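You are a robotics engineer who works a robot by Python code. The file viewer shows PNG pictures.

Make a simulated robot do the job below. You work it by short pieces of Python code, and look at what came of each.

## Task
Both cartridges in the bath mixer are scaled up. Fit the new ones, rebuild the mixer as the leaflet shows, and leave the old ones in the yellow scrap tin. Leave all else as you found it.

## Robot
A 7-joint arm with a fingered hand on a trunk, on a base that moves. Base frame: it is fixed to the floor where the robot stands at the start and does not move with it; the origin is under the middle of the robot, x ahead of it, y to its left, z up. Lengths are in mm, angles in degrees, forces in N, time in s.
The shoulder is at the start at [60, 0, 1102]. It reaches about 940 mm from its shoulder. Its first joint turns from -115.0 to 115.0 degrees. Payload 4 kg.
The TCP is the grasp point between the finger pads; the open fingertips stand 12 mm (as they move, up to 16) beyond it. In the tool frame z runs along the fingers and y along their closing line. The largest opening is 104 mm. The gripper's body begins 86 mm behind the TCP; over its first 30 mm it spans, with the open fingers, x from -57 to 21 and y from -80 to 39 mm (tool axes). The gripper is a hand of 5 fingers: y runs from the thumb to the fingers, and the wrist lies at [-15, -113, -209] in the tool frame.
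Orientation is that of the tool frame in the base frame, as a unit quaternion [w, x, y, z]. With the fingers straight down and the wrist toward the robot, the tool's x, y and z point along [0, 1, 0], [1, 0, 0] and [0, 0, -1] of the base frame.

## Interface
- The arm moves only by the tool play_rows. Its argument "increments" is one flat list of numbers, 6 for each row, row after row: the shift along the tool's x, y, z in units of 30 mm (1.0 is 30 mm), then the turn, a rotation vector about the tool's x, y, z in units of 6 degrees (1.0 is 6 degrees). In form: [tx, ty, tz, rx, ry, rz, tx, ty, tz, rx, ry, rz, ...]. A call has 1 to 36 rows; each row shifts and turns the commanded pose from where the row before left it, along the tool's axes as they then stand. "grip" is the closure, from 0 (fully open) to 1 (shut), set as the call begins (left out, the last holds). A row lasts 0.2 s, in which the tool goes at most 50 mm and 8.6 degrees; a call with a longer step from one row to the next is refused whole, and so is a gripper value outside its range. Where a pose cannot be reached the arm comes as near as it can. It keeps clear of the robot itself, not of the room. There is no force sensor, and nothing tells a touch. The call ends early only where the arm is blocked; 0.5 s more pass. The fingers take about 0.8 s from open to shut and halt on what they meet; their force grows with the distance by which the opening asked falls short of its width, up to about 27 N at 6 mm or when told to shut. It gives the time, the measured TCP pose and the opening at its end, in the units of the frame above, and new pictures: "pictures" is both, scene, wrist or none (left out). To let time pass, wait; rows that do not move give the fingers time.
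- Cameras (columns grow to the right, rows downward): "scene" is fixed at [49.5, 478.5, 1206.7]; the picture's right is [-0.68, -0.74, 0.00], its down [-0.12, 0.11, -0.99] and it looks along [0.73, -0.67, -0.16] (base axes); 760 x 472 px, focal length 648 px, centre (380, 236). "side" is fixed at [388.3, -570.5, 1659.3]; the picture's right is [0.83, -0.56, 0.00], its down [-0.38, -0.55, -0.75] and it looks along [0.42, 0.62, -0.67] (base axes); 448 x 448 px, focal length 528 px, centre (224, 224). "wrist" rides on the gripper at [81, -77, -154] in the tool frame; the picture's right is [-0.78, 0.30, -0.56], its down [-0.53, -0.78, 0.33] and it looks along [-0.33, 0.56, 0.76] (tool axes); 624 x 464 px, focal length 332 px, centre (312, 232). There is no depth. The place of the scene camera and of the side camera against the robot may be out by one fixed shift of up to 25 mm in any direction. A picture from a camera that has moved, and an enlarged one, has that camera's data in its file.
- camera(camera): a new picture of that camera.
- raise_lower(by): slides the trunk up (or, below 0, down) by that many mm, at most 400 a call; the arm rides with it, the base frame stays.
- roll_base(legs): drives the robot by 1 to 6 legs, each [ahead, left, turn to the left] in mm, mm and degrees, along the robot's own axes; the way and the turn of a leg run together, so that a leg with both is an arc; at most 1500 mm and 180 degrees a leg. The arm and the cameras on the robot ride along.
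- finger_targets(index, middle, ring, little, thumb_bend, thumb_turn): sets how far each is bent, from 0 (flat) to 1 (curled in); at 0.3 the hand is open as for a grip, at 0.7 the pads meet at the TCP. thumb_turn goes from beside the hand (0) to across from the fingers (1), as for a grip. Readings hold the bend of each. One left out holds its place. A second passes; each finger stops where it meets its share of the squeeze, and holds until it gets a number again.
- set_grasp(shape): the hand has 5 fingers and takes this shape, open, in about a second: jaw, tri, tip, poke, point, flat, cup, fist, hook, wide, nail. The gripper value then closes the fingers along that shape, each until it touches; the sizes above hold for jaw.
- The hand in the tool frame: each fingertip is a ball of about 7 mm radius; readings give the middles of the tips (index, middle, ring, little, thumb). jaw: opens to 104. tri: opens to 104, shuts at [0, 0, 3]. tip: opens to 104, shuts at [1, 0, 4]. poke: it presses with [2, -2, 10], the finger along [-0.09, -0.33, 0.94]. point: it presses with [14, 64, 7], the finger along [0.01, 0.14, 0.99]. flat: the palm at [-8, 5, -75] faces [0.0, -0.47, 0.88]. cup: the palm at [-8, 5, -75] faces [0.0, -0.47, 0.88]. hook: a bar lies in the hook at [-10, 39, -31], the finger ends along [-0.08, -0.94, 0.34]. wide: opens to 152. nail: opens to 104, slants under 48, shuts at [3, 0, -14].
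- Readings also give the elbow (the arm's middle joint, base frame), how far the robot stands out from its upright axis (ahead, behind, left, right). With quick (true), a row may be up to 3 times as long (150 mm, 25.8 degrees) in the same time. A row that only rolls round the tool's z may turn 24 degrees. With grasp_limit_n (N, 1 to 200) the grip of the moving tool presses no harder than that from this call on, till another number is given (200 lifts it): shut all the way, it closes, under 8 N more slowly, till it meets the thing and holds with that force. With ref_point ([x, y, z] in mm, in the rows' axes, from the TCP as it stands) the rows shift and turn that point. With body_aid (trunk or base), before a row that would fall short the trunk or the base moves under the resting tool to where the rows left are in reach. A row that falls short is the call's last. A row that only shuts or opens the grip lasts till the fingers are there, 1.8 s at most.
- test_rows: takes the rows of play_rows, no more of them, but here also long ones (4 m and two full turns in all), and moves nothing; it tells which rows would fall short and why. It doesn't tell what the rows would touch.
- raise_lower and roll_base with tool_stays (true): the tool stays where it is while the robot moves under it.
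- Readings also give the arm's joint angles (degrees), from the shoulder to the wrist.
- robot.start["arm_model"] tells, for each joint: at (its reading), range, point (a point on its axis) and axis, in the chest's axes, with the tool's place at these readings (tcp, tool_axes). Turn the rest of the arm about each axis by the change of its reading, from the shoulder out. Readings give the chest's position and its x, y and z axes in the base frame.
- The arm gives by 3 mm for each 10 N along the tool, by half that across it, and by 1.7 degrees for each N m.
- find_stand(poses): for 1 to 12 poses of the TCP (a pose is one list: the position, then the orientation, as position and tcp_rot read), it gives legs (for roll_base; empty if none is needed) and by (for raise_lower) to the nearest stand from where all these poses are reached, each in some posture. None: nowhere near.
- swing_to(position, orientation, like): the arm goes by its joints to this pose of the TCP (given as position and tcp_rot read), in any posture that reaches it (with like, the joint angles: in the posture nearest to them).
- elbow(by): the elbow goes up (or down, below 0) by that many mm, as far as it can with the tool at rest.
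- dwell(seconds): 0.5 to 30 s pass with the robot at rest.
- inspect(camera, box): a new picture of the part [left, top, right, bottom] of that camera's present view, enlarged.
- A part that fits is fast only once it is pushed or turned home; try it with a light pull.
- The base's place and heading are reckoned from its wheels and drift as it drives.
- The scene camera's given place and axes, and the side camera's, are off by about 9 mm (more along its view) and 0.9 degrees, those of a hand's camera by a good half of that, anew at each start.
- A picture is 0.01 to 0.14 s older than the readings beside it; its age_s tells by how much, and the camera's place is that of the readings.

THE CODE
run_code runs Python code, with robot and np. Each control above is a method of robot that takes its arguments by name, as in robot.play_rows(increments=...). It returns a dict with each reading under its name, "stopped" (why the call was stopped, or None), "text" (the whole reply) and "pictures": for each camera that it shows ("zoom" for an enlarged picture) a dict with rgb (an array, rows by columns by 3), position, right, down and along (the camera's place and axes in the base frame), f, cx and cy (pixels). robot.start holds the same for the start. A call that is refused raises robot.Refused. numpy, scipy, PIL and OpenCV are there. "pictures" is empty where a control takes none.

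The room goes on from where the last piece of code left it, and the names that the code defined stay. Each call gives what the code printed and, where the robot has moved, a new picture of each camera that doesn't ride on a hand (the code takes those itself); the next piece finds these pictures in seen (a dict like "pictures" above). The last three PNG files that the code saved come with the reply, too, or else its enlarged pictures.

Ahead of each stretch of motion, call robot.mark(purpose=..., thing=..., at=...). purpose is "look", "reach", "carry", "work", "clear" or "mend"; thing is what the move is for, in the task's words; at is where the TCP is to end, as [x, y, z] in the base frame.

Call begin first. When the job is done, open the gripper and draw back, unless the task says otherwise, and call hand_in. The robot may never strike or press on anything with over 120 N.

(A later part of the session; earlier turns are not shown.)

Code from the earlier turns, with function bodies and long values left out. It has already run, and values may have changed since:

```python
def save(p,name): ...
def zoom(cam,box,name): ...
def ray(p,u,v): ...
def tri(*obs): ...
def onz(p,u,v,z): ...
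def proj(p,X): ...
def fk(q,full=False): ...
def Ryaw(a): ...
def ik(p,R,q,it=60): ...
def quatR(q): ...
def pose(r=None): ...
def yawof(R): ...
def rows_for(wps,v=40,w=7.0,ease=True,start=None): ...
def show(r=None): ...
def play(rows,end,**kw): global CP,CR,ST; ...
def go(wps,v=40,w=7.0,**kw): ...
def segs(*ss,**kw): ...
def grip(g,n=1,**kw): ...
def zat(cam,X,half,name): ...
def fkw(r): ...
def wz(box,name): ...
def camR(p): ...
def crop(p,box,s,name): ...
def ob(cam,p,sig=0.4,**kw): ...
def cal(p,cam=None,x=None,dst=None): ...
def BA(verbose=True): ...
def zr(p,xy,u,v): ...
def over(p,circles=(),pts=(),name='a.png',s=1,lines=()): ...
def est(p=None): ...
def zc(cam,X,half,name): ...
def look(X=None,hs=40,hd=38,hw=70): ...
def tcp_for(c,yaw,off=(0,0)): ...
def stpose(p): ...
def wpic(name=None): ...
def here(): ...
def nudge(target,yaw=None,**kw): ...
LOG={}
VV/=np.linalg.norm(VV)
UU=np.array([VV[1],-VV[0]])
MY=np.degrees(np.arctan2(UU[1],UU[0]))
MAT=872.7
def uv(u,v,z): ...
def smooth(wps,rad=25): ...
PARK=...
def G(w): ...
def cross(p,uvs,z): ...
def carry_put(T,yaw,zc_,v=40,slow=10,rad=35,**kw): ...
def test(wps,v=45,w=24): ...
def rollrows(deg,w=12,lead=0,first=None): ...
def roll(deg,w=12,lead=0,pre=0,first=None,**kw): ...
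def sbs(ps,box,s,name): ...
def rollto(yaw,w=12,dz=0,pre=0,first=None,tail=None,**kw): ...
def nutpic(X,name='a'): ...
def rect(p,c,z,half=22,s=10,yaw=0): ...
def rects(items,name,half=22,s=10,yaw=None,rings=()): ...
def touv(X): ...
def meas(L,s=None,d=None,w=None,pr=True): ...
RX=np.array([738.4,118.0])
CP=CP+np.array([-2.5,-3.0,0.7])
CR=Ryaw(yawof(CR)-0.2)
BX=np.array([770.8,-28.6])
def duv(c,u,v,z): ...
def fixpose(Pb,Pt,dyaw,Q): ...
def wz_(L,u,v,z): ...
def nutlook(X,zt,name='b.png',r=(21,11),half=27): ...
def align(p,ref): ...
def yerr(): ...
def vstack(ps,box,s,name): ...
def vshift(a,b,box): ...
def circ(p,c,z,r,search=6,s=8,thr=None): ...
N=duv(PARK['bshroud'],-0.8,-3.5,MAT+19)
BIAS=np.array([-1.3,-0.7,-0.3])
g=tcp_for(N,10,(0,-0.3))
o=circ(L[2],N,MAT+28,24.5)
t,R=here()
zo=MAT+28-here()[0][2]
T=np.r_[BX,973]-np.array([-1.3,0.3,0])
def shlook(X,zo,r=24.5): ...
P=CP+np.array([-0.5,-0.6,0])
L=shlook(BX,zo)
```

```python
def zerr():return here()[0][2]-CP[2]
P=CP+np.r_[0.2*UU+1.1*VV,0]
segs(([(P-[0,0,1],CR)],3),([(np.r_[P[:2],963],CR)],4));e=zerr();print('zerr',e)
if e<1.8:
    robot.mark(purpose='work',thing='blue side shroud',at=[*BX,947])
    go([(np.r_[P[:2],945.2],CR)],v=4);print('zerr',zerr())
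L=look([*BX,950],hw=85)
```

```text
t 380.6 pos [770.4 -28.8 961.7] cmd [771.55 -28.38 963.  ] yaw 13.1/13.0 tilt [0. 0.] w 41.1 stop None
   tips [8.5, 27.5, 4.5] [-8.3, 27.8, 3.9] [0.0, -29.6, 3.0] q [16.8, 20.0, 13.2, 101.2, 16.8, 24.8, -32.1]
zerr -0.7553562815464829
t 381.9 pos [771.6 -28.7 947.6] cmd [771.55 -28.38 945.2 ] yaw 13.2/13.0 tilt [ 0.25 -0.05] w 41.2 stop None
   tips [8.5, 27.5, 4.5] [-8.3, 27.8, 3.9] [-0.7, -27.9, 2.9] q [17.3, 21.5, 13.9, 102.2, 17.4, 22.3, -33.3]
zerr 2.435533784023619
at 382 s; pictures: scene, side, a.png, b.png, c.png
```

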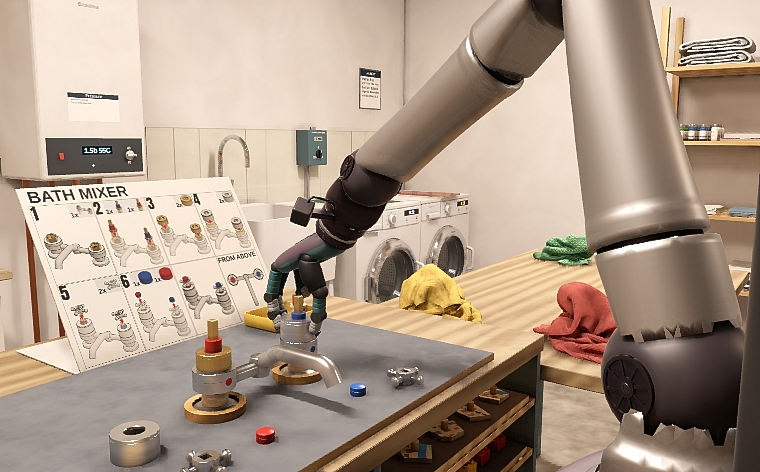

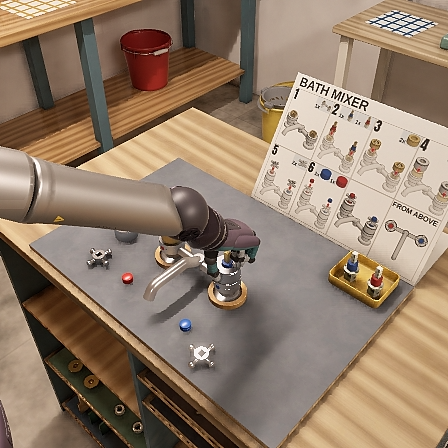

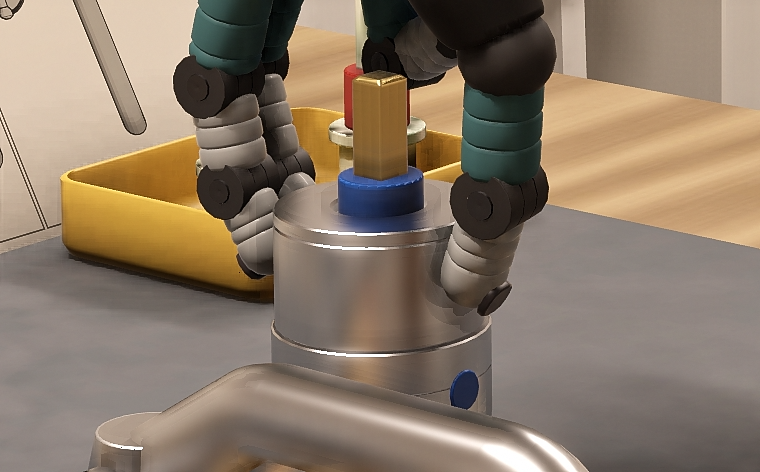

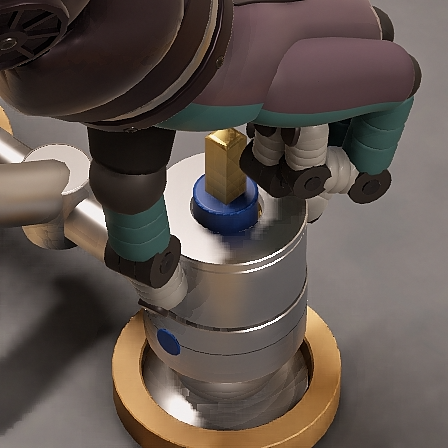

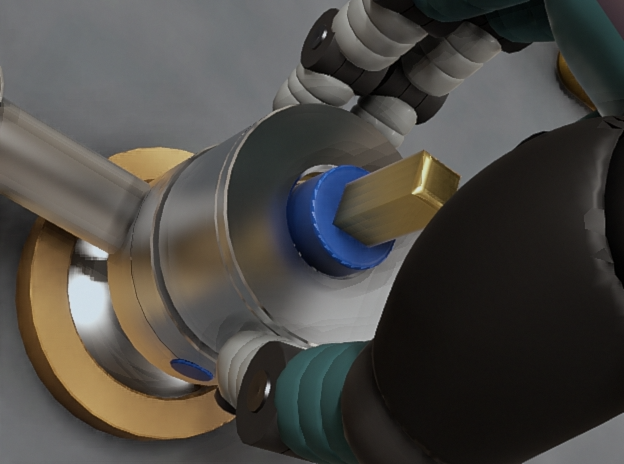

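```python
robot.mark(purpose='clear',thing='blue side shroud',at=list(CP+[0,0,70]))
grip(G(68))
Lb=look([*BX,950],hw=85);ref=LOG['bs_grip'][2][0]
sbs([ref,align(Lb[0],ref)],(260,40,510,420),2,'d.png')
ps=zc('scene',PARK['rshroud']+[0,0,20],39,'e');Lf=LOG['rs_free'][2]
o1=circ(ps,PARK['rshroud'],MAT+28,24.5);o2=circ(Lf[2],PARK['rshroud'],MAT+28,24.5);print(o1,o2)
N=duv(PARK['rshroud'],*o2,MAT+19)
BIAS=np.array([-1.5,1.0,0.2])
g=tcp_for(N,0,(0,-0.3))
robot.mark(purpose='reach',thing='red side shroud',at=list(g))
segs((smooth([(np.r_[CP[:2],1022],13),(np.r_[g[:2]-BIAS[:2],1018],0),(g-BIAS+[0,0,30],0)],22),42,8.4),([(g-BIAS,0)],15));est()
L=look(N,hw=85);o=circ(L[2],N,MAT+28,24.5);t,R=here();it=R.T@(duv(N,*o,MAT)-t);print(o,'in tool',it)
sbs([ref,align(Lb[0],ref)],(260,40,510,420),2,'b.png')
```

```text
t 383.6 pos [772.2 -28.9 945.8] cmd [771.55 -28.38 945.2 ] yaw 13.2/13.0 tilt [0. 0.] w 68.4 stop None
   tips [8.7, 40.7, 3.8] [-7.7, 41.4, 4.5] [-0.6, -42.9, 2.9] q [17.4, 21.7, 13.9, 102.3, 17.4, 22.1, -33.4]
[ 1.   -0.75] [ 0.25 -0.25]
t 387.1 pos [689.9 233.6 891.7] cmd [693.34 234.54 891.5 ] yaw 0.5/0.0 tilt [-0.16 -0.  ] w 68.5 stop None
   tips [8.7, 40.7, 3.8] [-7.7, 41.4, 4.5] [-0.6, -42.9, 2.9] q [-40.3, 25.5, -4.9, 106.9, -49.7, 24.7, 77.9]
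  rd [-3.44 -0.94  0.2 ] fk [-3.44 -1.12  0.06] cam [-2.62 -0.7  -0.12] rot [0.   0.16 0.49] [0.01 0.1  0.31] [-0.04  0.21  0.41]
[ 0.   -1.25] in tool [ 0.69  1.7  18.84]
at 387 s; pictures: scene, side, a.png, c.png, b.png
```

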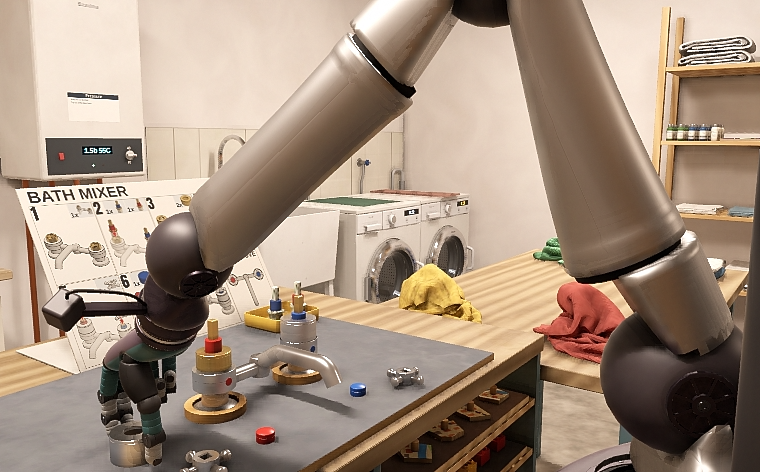

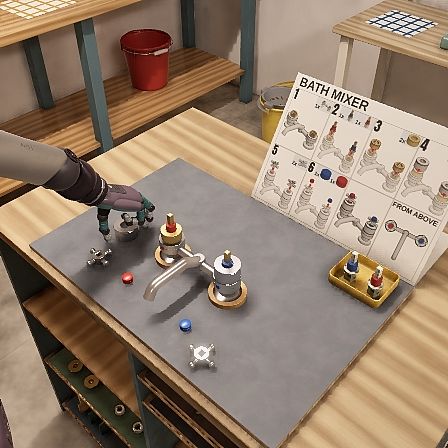

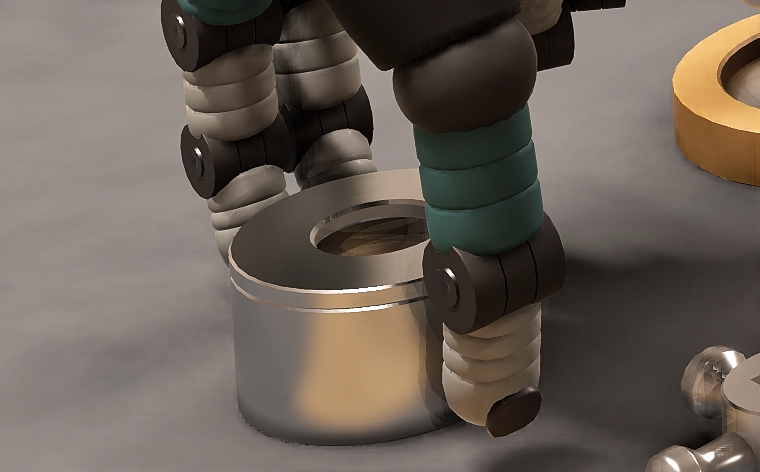

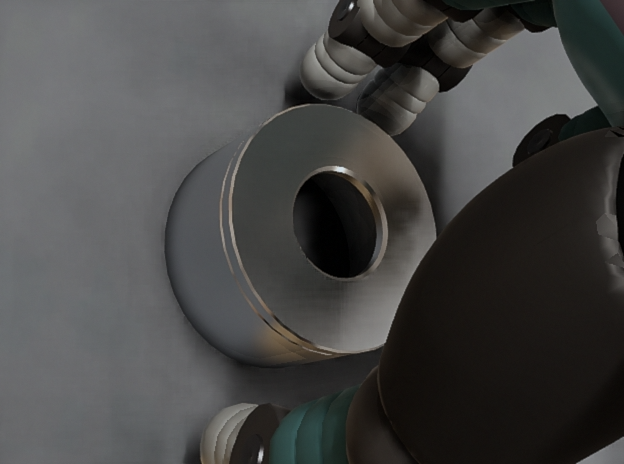

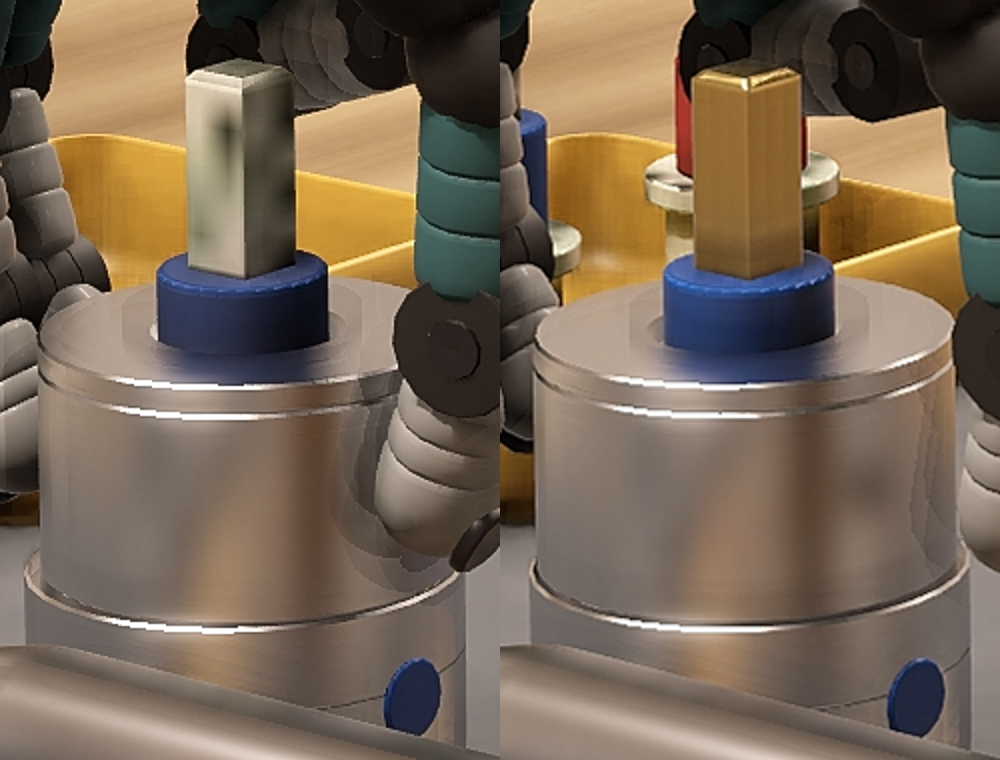

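```python
go([(CP+CR@np.array([0.8,2.0,0.0]),CR)],grip=G(58))
grip(1.0,grasp_limit_n=10);est();zo=MAT+28-here()[0][2];print(zo)
T=np.r_[RX,973]-np.array([-1.5,0.0,0])
robot.mark(purpose='carry',thing='red side shroud',at=[*RX,947])
segs((smooth([(CP+[0,0,20],0),(np.r_[CP[:2],1024],4),(np.r_[T[:2],1024],13),(np.r_[T[:2],1000],13)],22),36,8.4));est()
L=shlook(RX,zo)
```

```text
t 387.8 pos [692.8 235.4 891. ] cmd [695.34 235.34 891.5 ] yaw 0.5/0.0 tilt [-0.16 -0.  ] w 58.1 stop None
   tips [9.0, 35.2, 3.4] [-8.5, 35.9, 2.5] [0.2, -36.4, 2.2] q [-40.1, 25.8, -4.7, 106.4, -49.5, 24.8, 77.5]
t 389.5 pos [692.9 235.3 891. ] cmd [695.34 235.34 891.5 ] yaw 0.5/0.0 tilt [-0.16 -0.  ] w 40.8 stop None
   tips [8.9, 27.8, 3.8] [-7.4, 27.6, 4.3] [-0.1, -29.7, 2.8] q [-40.1, 25.8, -4.8, 106.4, -49.5, 24.8, 77.6]
  rd [-2.44 -0.04 -0.5 ] fk [-2.73 -1.16  0.19] cam [-1.63 -0.52  0.19] rot [0.   0.16 0.49] [0.   0.06 0.26] [-0.08  0.09  0.31]
9.239476591272364
t 391.8 pos [736.7 117.5 999.2] cmd [ 739.9  118.  1000. ] yaw 13.5/13.0 tilt [-0.16 -0.02] w 41.8 stop None
   tips [8.9, 27.8, 3.8] [-7.9, 27.9, 2.7] [-0.1, -29.7, 2.8] q [-7.2, 13.4, 8.9, 102.7, -6.5, 27.2, 6.4]
  rd [-3.2 -0.5 -0.8] fk [-4.42 -0.09 -1.16] cam [-3.82 -0.83 -0.86] rot [-0.02  0.16  0.49] [-0.01  0.07  0.56] [-0.1   0.05  0.51]
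zt 1008.301045849865 top w [-1.25  1.  ] side [-1.5   2.25] nut w [ 0.75 -1.  ] side [0.25 0.25] body w [-5.5   4.75] side [0.75 0.75]
at 392 s; pictures: scene, side, a.png, b.png, c.png
```

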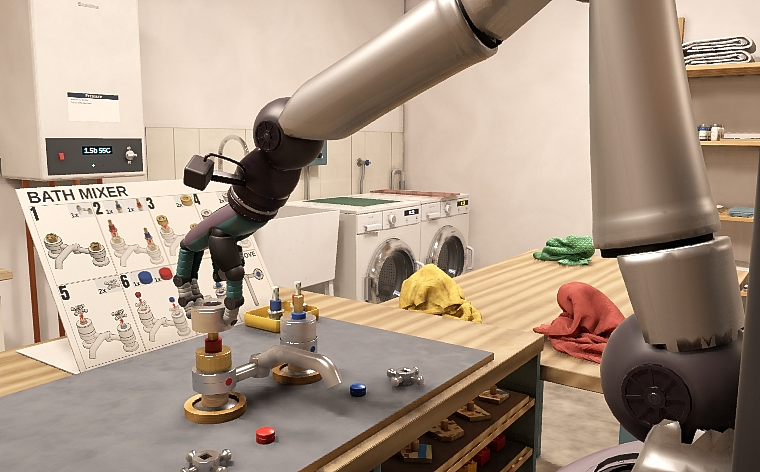

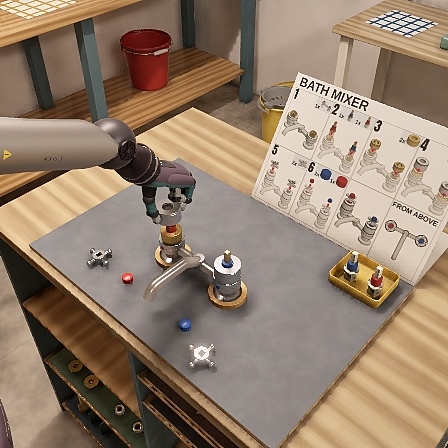

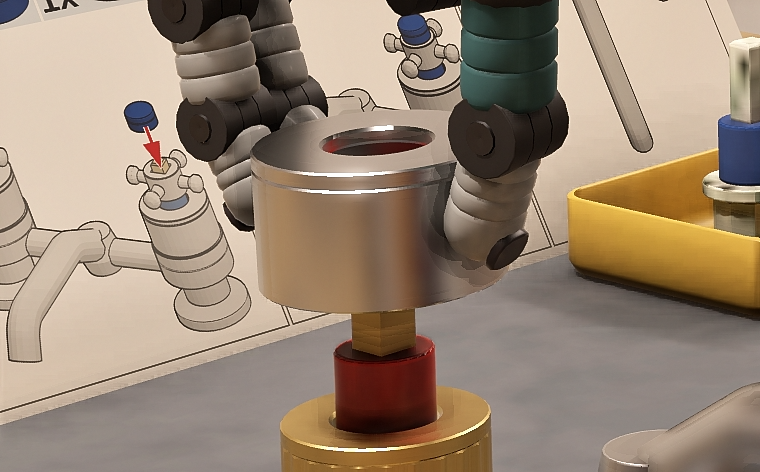

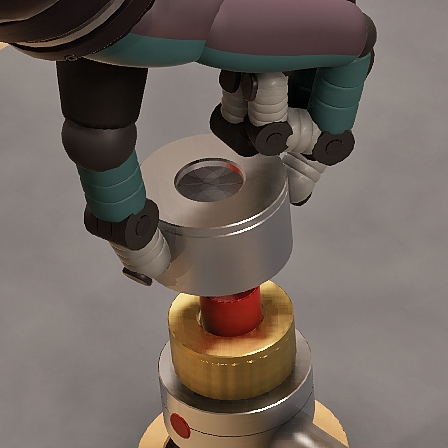

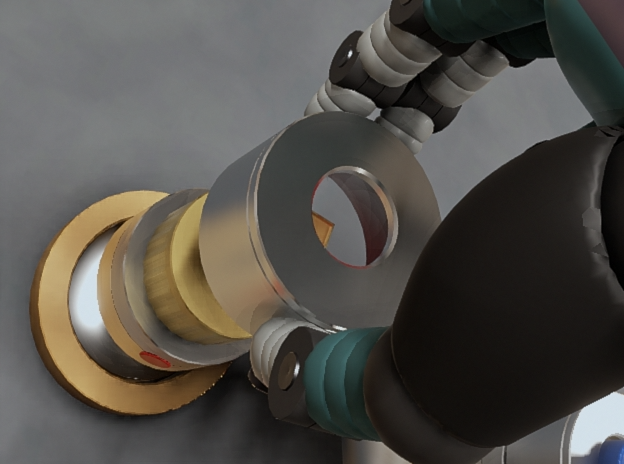

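```python
P=CP+np.r_[1.3*UU-1.6*VV,0];P[2]=972
go([(P,CR)],v=10);est()
L=shlook(RX,zo)
```

```text
t 393.1 pos [738.8 117.2 973.1] cmd [741.52 116.72 972.  ] yaw 13.5/13.0 tilt [-0.16 -0.02] w 41.8 stop None
   tips [8.9, 27.8, 3.8] [-7.9, 27.9, 2.7] [-0.1, -29.7, 2.8] q [-7.7, 15.8, 8.1, 104.4, -7.6, 23.1, 7.3]
  rd [-2.72  0.48  1.1 ] fk [-2.99  0.51  0.72] cam [-3.27 -1.    0.19] rot [-0.02  0.16  0.49] [-0.05  0.05  0.44] [-0.04  0.11  0.45]
zt 981.909448213773 top w [ 0.75 -0.5 ] side [1.   0.25] nut w [-0.25  0.75] side [0.5  0.25] body w [0. 0.] side [0.75 1.  ]
at 393 s; pictures: scene, side, a.png, b.png, c.png
```

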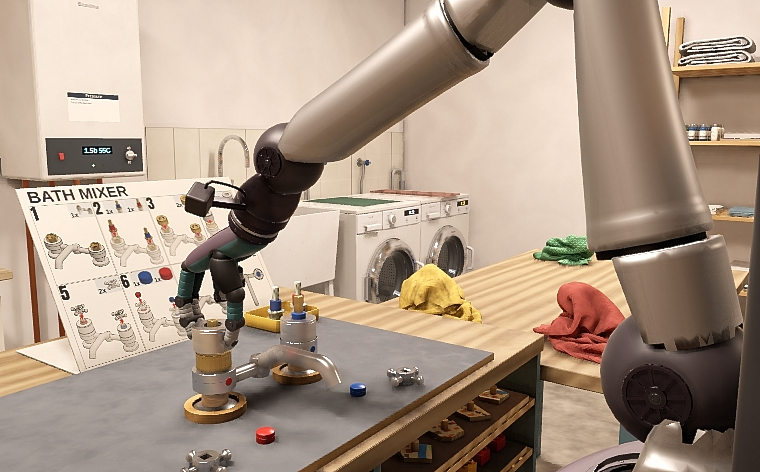

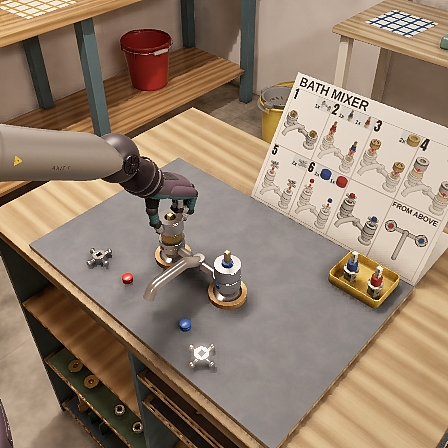

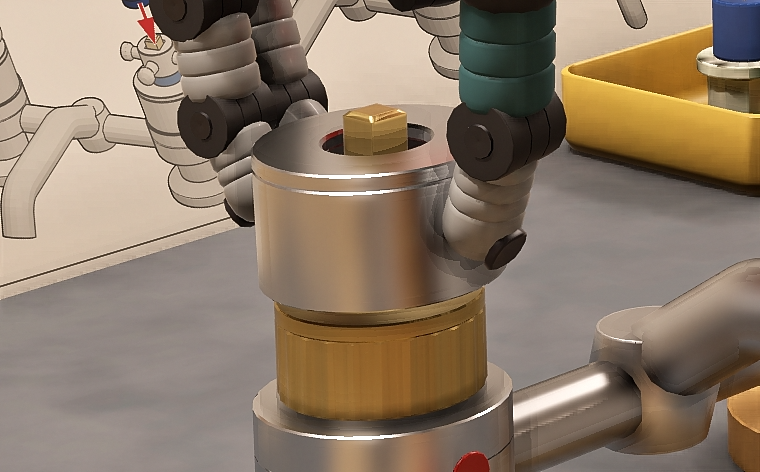

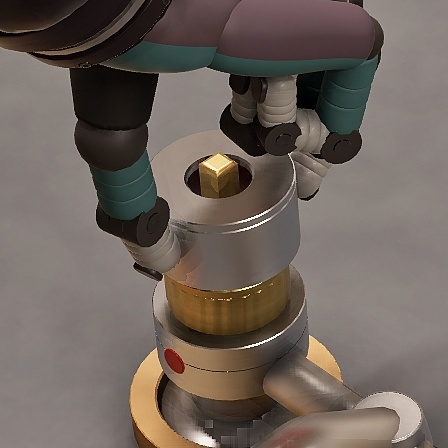

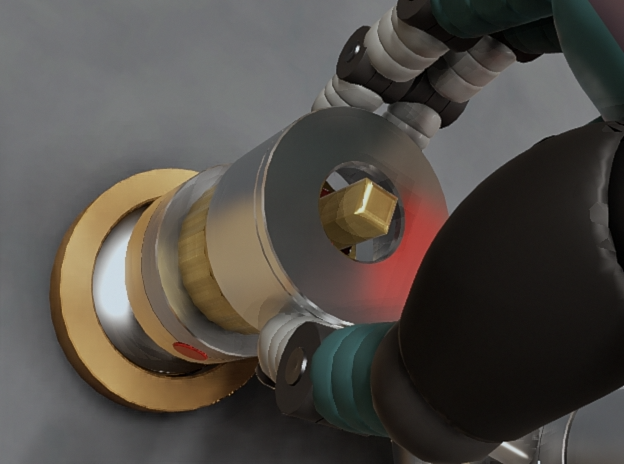

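```python
P=CP+np.r_[-0.4*UU+0.5*VV,0]
go([(np.r_[P[:2],962],CR)],v=4);e=zerr();print('zerr',e)
if e<2.2:
    robot.mark(purpose='work',thing='red side shroud',at=[*RX,946])
    go([(np.r_[P[:2],943.8],CR)],v=4);print('zerr',zerr())
L=look([*RX,950],hw=85);ref=LOG['rs_grip'][2][0]
sbs([ref,align(L[0],ref)],(240,30,530,450),2,'b.png')
```

```text
t 394.2 pos [738.6 116.8 961.3] cmd [741.02 117.12 962.  ] yaw 13.5/13.0 tilt [-0.16 -0.02] w 41.8 stop None
   tips [8.9, 27.8, 3.8] [-7.9, 27.9, 2.7] [-0.1, -29.7, 2.8] q [-8.1, 16.8, 7.7, 105.3, -8.2, 21.3, 7.9]
zerr -0.9598238585825811
t 395.6 pos [738.5 117.  946.6] cmd [741.02 117.12 943.8 ] yaw 13.6/13.0 tilt [ 0.09 -0.07] w 42.1 stop None
   tips [9.4, 26.8, 4.5] [-8.2, 26.5, 3.1] [-0.1, -29.7, 2.8] q [-8.8, 18.3, 6.9, 106.3, -9.0, 18.6, 8.8]
zerr 2.6002363868772136
at 396 s; pictures: scene, side, a.png, c.png, b.png
```

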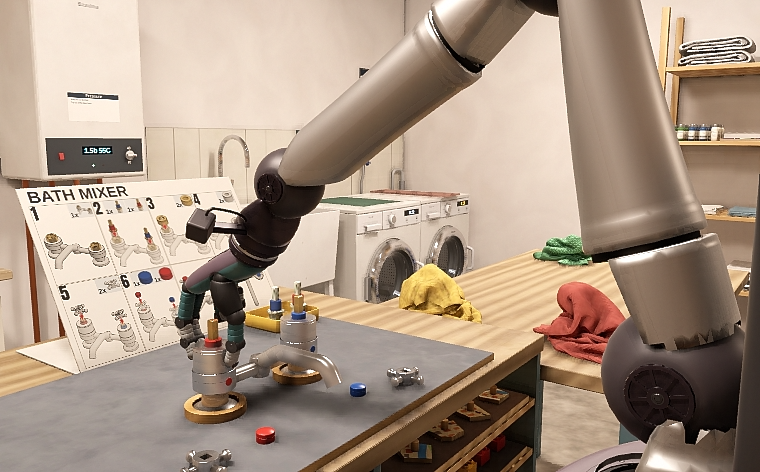

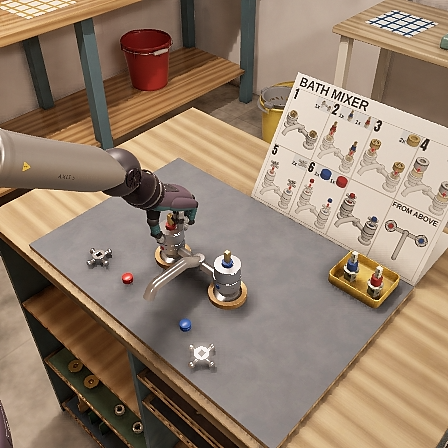

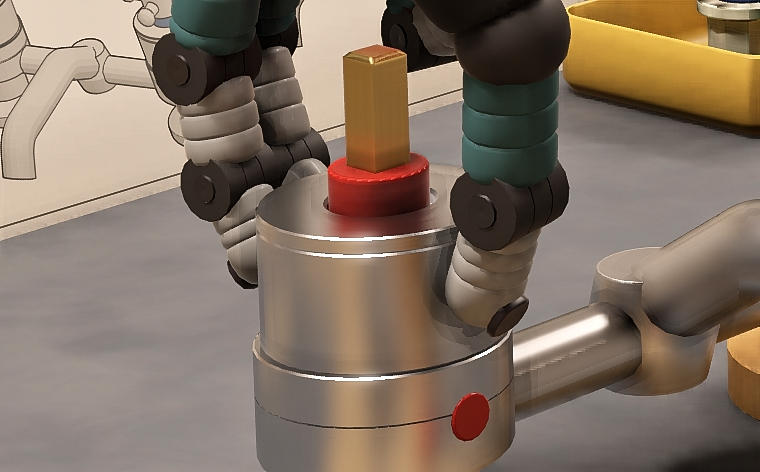

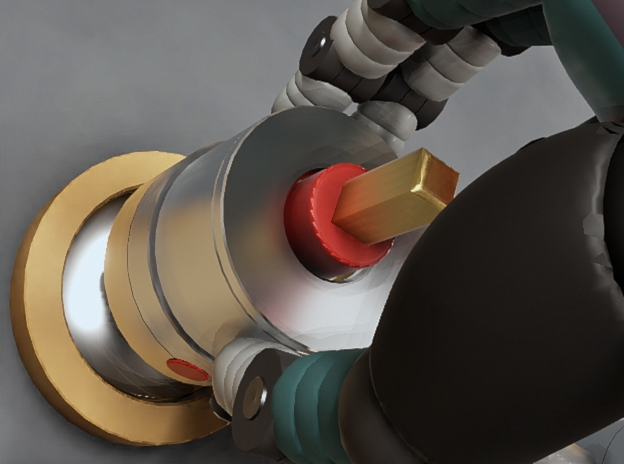

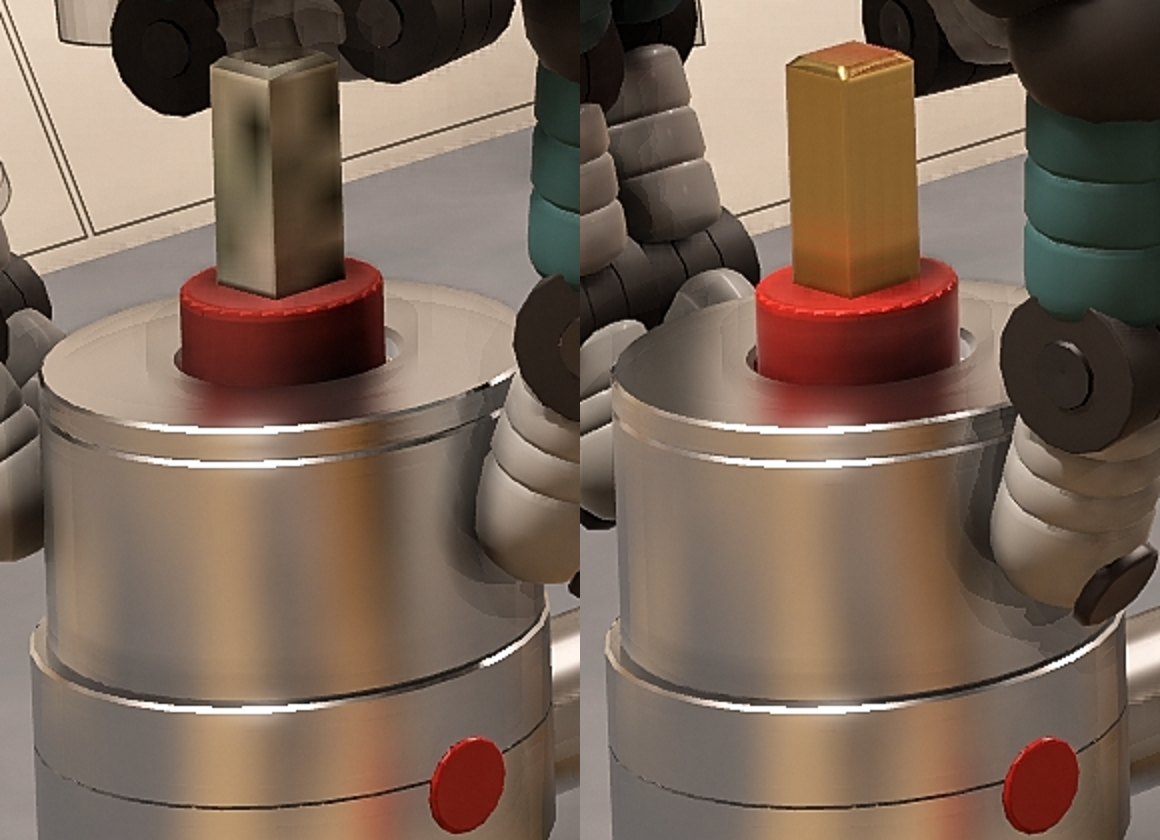

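```python
robot.mark(purpose='clear',thing='red side shroud',at=list(CP+[0,0,70]))
grip(G(66))
ph=zc('side',PARK['rhandle']+[0,0,10],37,'a');Lf=LOG['rh_free'][2]
rects([(ph,PARK['rhandle'],MAT+17),(Lf[2],PARK['rhandle'],MAT+17)],'b.png',half=33,s=8,rings=[12.8])
print(circ(ph,PARK['rhandle'],MAT+17,12.6),circ(Lf[2],PARK['rhandle'],MAT+17,12.6))
pb=zc('side',PARK['bhandle']+[0,0,10],37,'d');Lf2=LOG['bh_free'][2]
rects([(pb,PARK['bhandle'],MAT+17),(Lf2[2],PARK['bhandle'],MAT+17)],'c.png',half=33,s=8,rings=[12.8])
print(circ(pb,PARK['bhandle'],MAT+17,12.6),circ(Lf2[2],PARK['bhandle'],MAT+17,12.6))
```

```text
t 397.0 pos [738.2 116.4 943.7] cmd [741.02 117.12 943.8 ] yaw 13.5/13.0 tilt [-0.14 -0.18] w 66.7 stop None
   tips [8.9, 40.2, 3.7] [-8.2, 39.7, 3.9] [-0.8, -42.3, 3.1] q [-8.8, 18.5, 6.9, 106.6, -9.1, 18.3, 8.7]
[2.   5.25] [3.75 4.  ]
[-1.25  0.25] [ 0.5 -0.5]
at 397 s; pictures: scene, side, b.png, d.png, c.png
```

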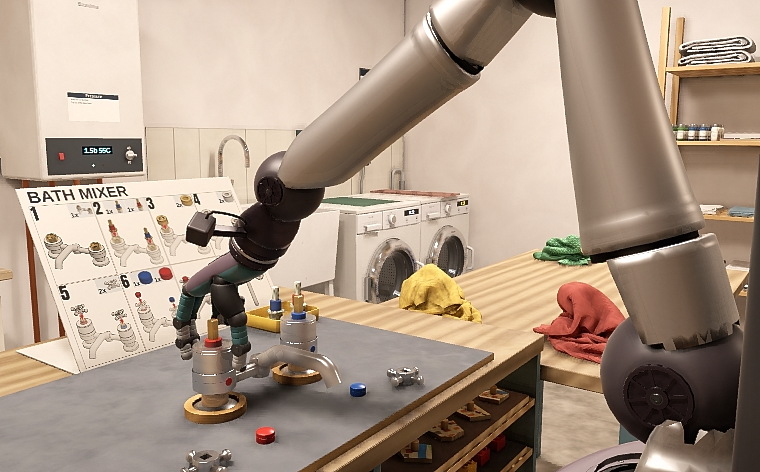

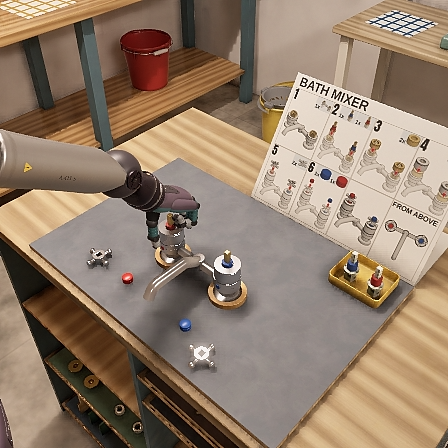

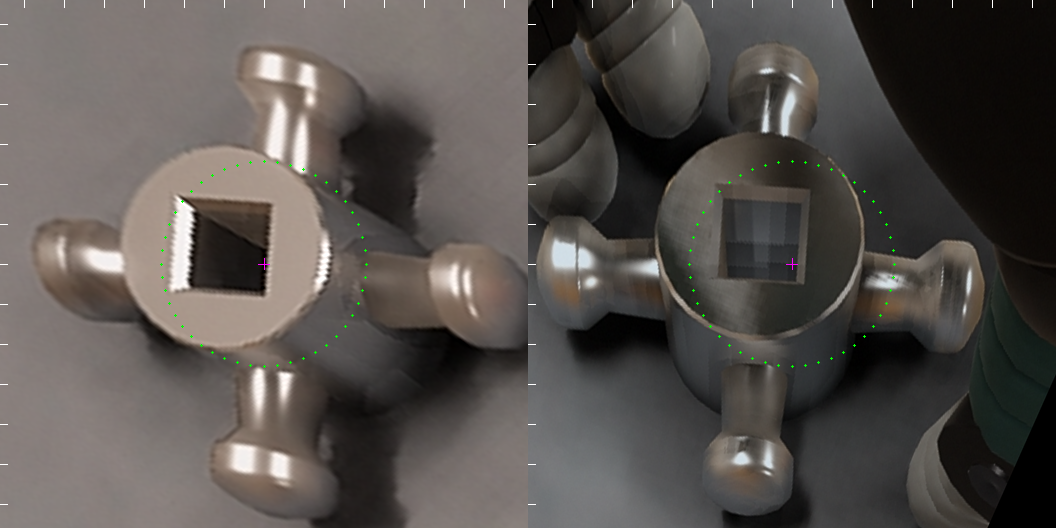

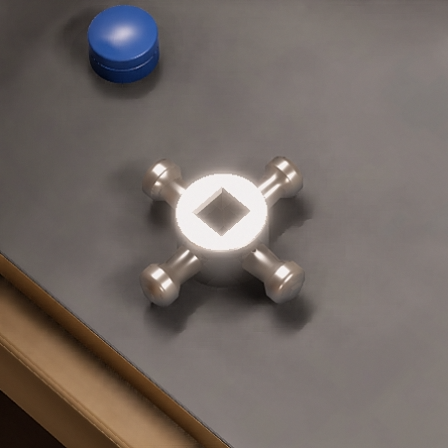

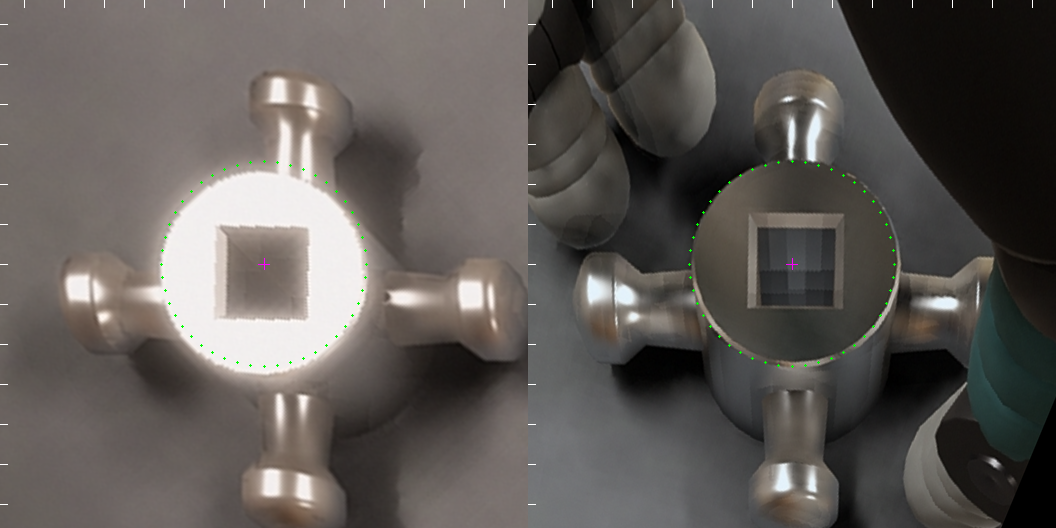

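```python
N=duv(PARK['rhandle'],3.3,4.4,MAT+13.8);hy=MY-3.5+45
BIAS=np.array([-2.6,0.0,0.2])
CR=Ryaw(yawof(CR)+0.35)
g=tcp_for(N,hy,(0,-2))
robot.mark(purpose='reach',thing='red side handle',at=list(g))
segs(([(np.r_[CP[:2],990],13.3)],25),([(np.r_[CP[:2]+[-5,3],1012],16),(np.r_[g[:2]-BIAS[:2]+[30,-18],1005],40),(np.r_[g[:2]-BIAS[:2],970],hy),(g-BIAS+[0,0,14],hy)],40,8.4));est()
grip(G(52))
L=look(N,hw=75);o=circ(L[2],N,MAT+17,12.6);t,R=here();it=R.T@(duv(N,*o,MAT)-t);print(o,'in tool',it)
```

```text
t 399.7 pos [611.3 198.3 899.2] cmd [614.95 198.21 900.3 ] yaw 54.3/54.2 tilt [-0.25 -0.04] w 66.7 stop None
   tips [8.9, 40.2, 3.7] [-8.2, 39.7, 3.9] [-0.4, -42.0, 2.7] q [6.8, 16.9, 32.0, 120.8, 38.3, 16.5, -66.9]
  rd [-3.65  0.09 -1.1 ] fk [-4.6   1.79  0.63] cam [-4.03  0.84 -0.51] rot [-0.04  0.25  0.07] [-0.13  0.27  0.05] [-0.18  0.29  0.13]
t 400.7 pos [611.2 198.2 899.3] cmd [614.95 198.21 900.3 ] yaw 54.3/54.2 tilt [-0.25 -0.04] w 51.9 stop None
   tips [9.2, 33.9, 4.2] [-8.8, 31.8, 3.1] [-0.6, -33.0, 3.7] q [6.8, 16.9, 32.1, 120.8, 38.3, 16.5, -66.9]
[-0.75 -0.5 ] in tool [-1.94 -2.63 27.41]
at 401 s; pictures: scene, side, a.png, b.png, c.png
```

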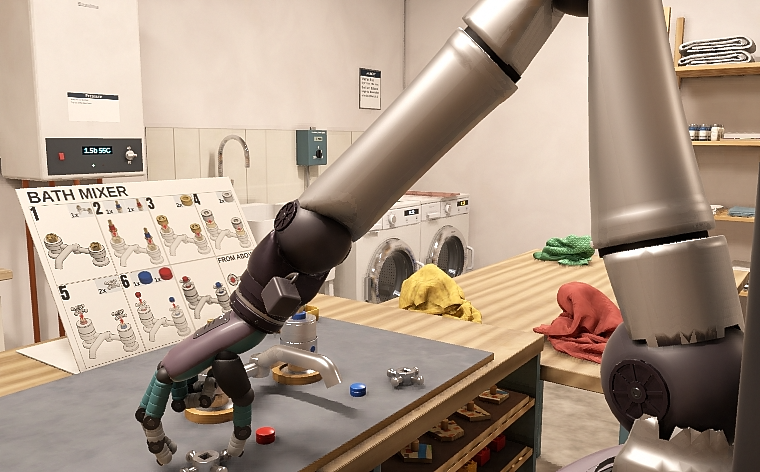

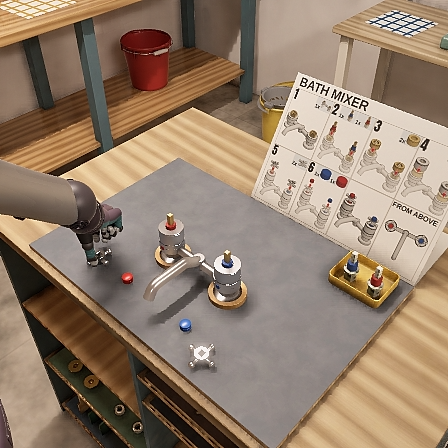

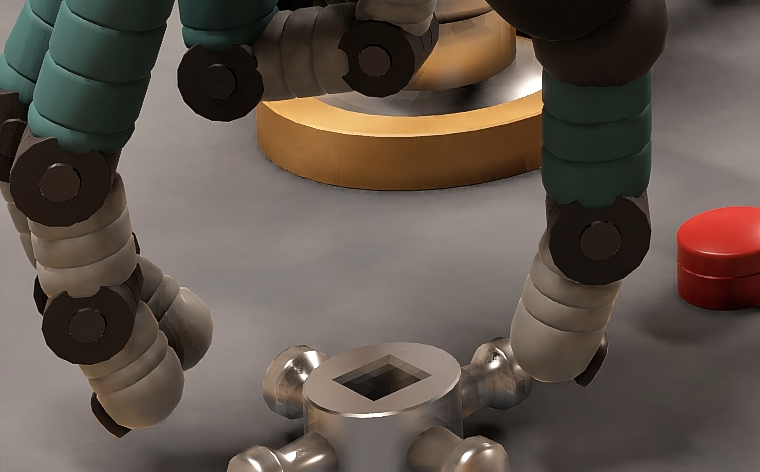

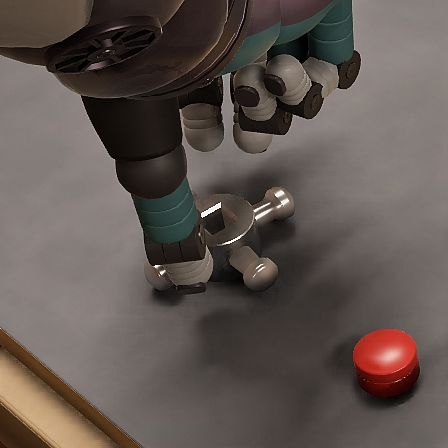

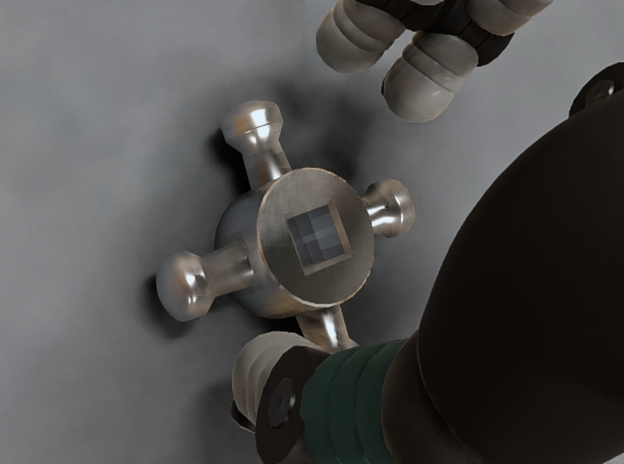

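```python
go([(CP+CR@np.array([-1.7,-0.4,13.5]),CR)],v=8);est()
L=look(N,hw=75);o=circ(L[2],N,MAT+17,12.6);t,R=here();it=R.T@(duv(N,*o,MAT)-t);print(o,'in tool',it)
if abs(it[0])<1.3 and 12.8<it[2]<15:
    grip(1.0,grasp_limit_n=9);est()
    L=look(N,hw=75);o=circ(L[2],N,MAT+17,12.6);t,R=here();it=R.T@(duv(N,*o,MAT)-t);print(o,'in tool',it)
```

```text
t 401.7 pos [612.6 197.4 885.5] cmd [616.1  196.89 886.8 ] yaw 54.3/54.2 tilt [-0.25 -0.04] w 51.7 stop None
   tips [9.4, 33.3, 4.0] [-9.3, 32.9, 3.8] [0.0, -33.6, 2.7] q [8.2, 19.7, 33.5, 121.2, 39.2, 13.9, -69.4]
  rd [-3.5   0.51 -1.3 ] fk [-3.96  1.51 -0.63] cam [-2.47  1.04 -0.53] rot [-0.04  0.25  0.07] [-0.15  0.36  0.05] [-0.07  0.41  0.02]
[-1.  -0.5] in tool [ 0.77 -3.03 13.3 ]
t 403.5 pos [612.6 197.2 885.7] cmd [616.1  196.89 886.8 ] yaw 54.3/54.2 tilt [-0.25 -0.04] w 26.6 stop None
   tips [7.6, 15.4, 2.5] [-8.7, 19.3, 4.0] [1.1, -23.3, 2.2] q [8.2, 19.7, 33.6, 121.2, 39.3, 13.9, -69.4]
  rd [-3.5   0.31 -1.1 ] fk [-4.4   2.33 -0.32] cam [-2.45  0.91 -0.44] rot [-0.04  0.25  0.07] [-0.06  0.38  0.07] [-0.06  0.37 -0.02]
[-1.75 -0.5 ] in tool [ 1.05 -3.65 13.5 ]
at 404 s; pictures: scene, side, a.png, b.png, c.png
```

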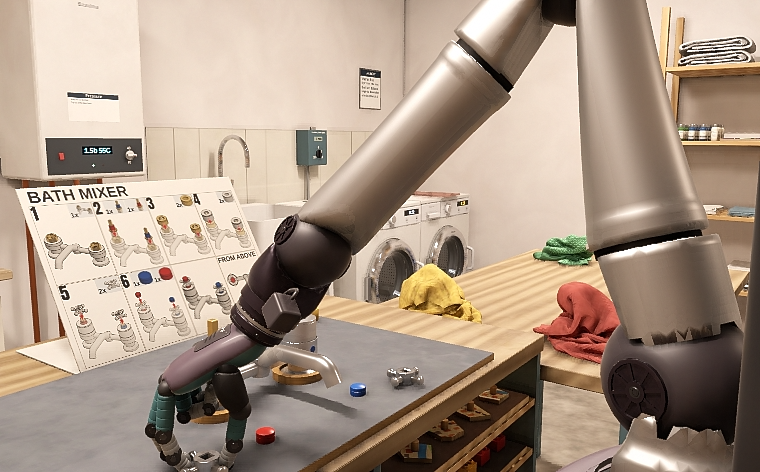

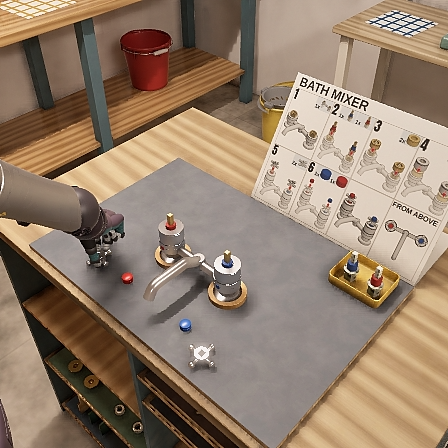

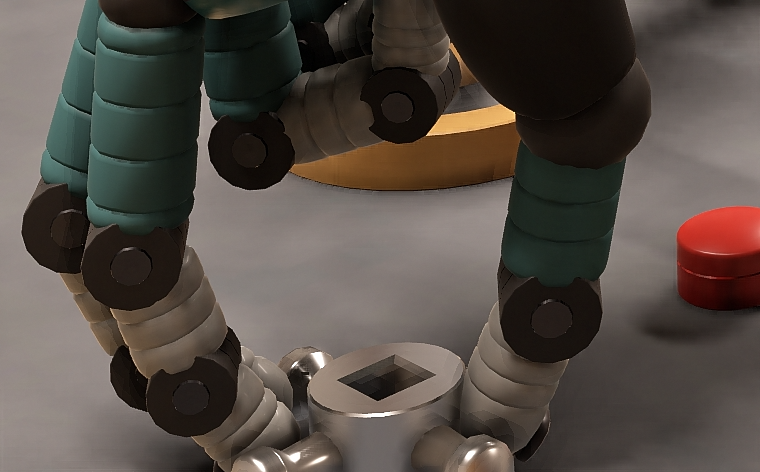

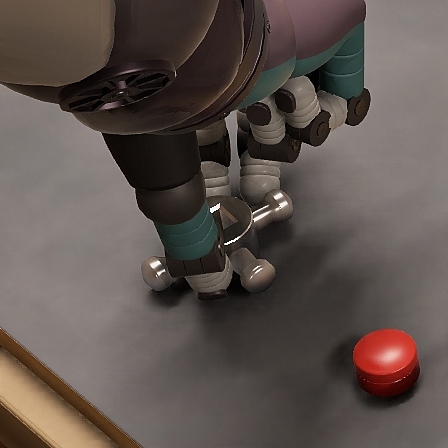

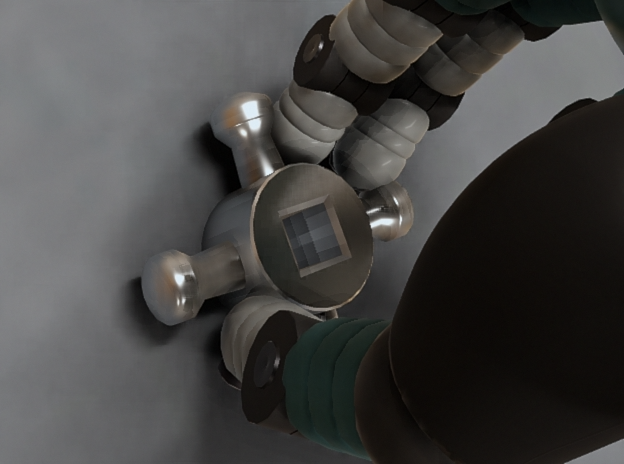

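```python
hy2=MY+45
T=tcp_for([*RX,1008.5],hy2,(0.8,-2.5))-BIAS
robot.mark(purpose='carry',thing='red side handle',at=[*RX,978])
segs(([(CP+[0,0,10],hy)],10),(smooth([(np.r_[CP[:2],1020],hy),(np.r_[T[:2],1020],hy2),(T,hy2)],22),34,8));est()
def hlook(X):
    zt=here()[0][2]+3.5;L=look([*X,zt-14],hw=62)
    rects([(L[2],X,zt),(L[2],X,zt-8.5)],'d.png',half=33,s=8,rings=[12.8]);return L
L=hlook(RX)
```

```text
t 406.0 pos [ 739.6  122.3 1007.1] cmd [ 743.01  119.69 1008.3 ] yaw 57.5/57.7 tilt [0.03 0.11] w 24.3 stop None
   tips [8.3, 16.1, 4.4] [-8.7, 19.3, 4.0] [0.8, -22.2, 3.2] q [12.0, 21.5, 22.5, 91.9, 27.6, 46.4, -65.6]
  rd [-3.41  2.61 -1.2 ] fk [-4.08  2.97  0.16] cam [-2.62  1.96 -0.23] rot [ 0.11 -0.03 -0.21] [ 0.08 -0.   -0.21] [ 0.07 -0.03 -0.17]
at 406 s; pictures: scene, side, b.png, c.png, d.png
```

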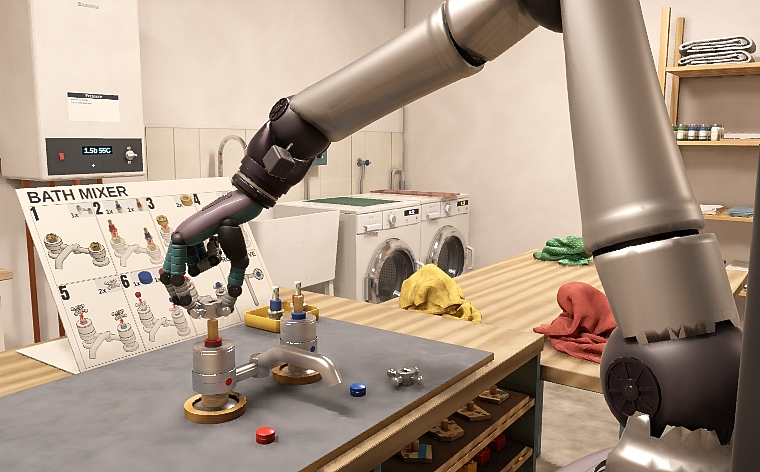

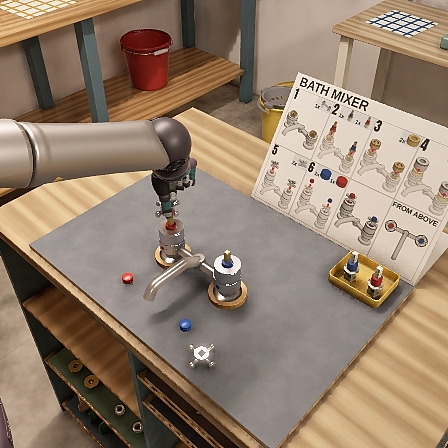

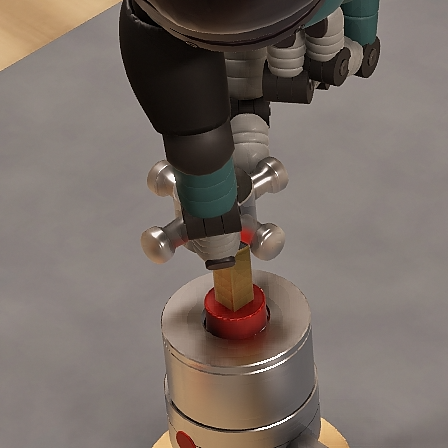

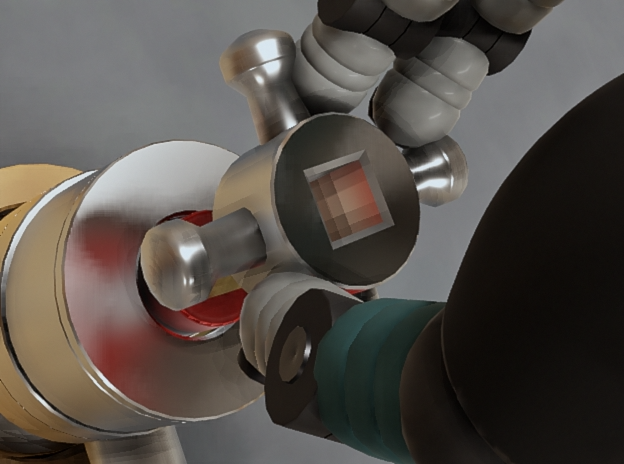

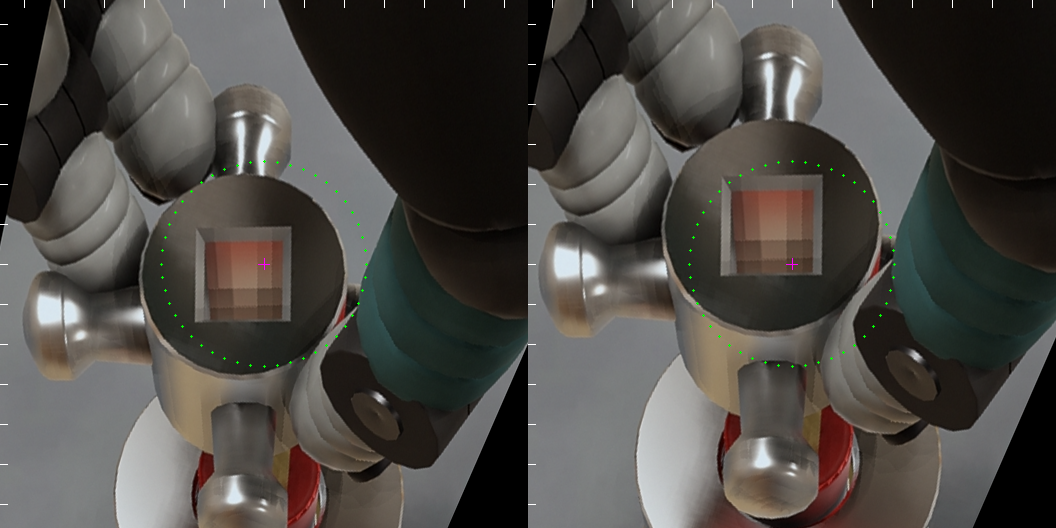

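```python
save(L[0],'a.png')
Lr=LOG['rnew_in'][2]
st_s=zc('scene',[*RX,985],39,'e')
c,a=cross(L[1],[(162,178),(271,175),(268,242),(158,244)],here()[0][2]-5)
print('side knobs uv',touv(c)-touv([*RX,0]))
```

```text
centre [ 735.75  119.9  1002.88] r [24.44 24.23 24.43 23.85] yaw 12.4
side knobs uv [  -2.16    2.43 1002.88]
at 406 s; pictures: a.png, e.png
```

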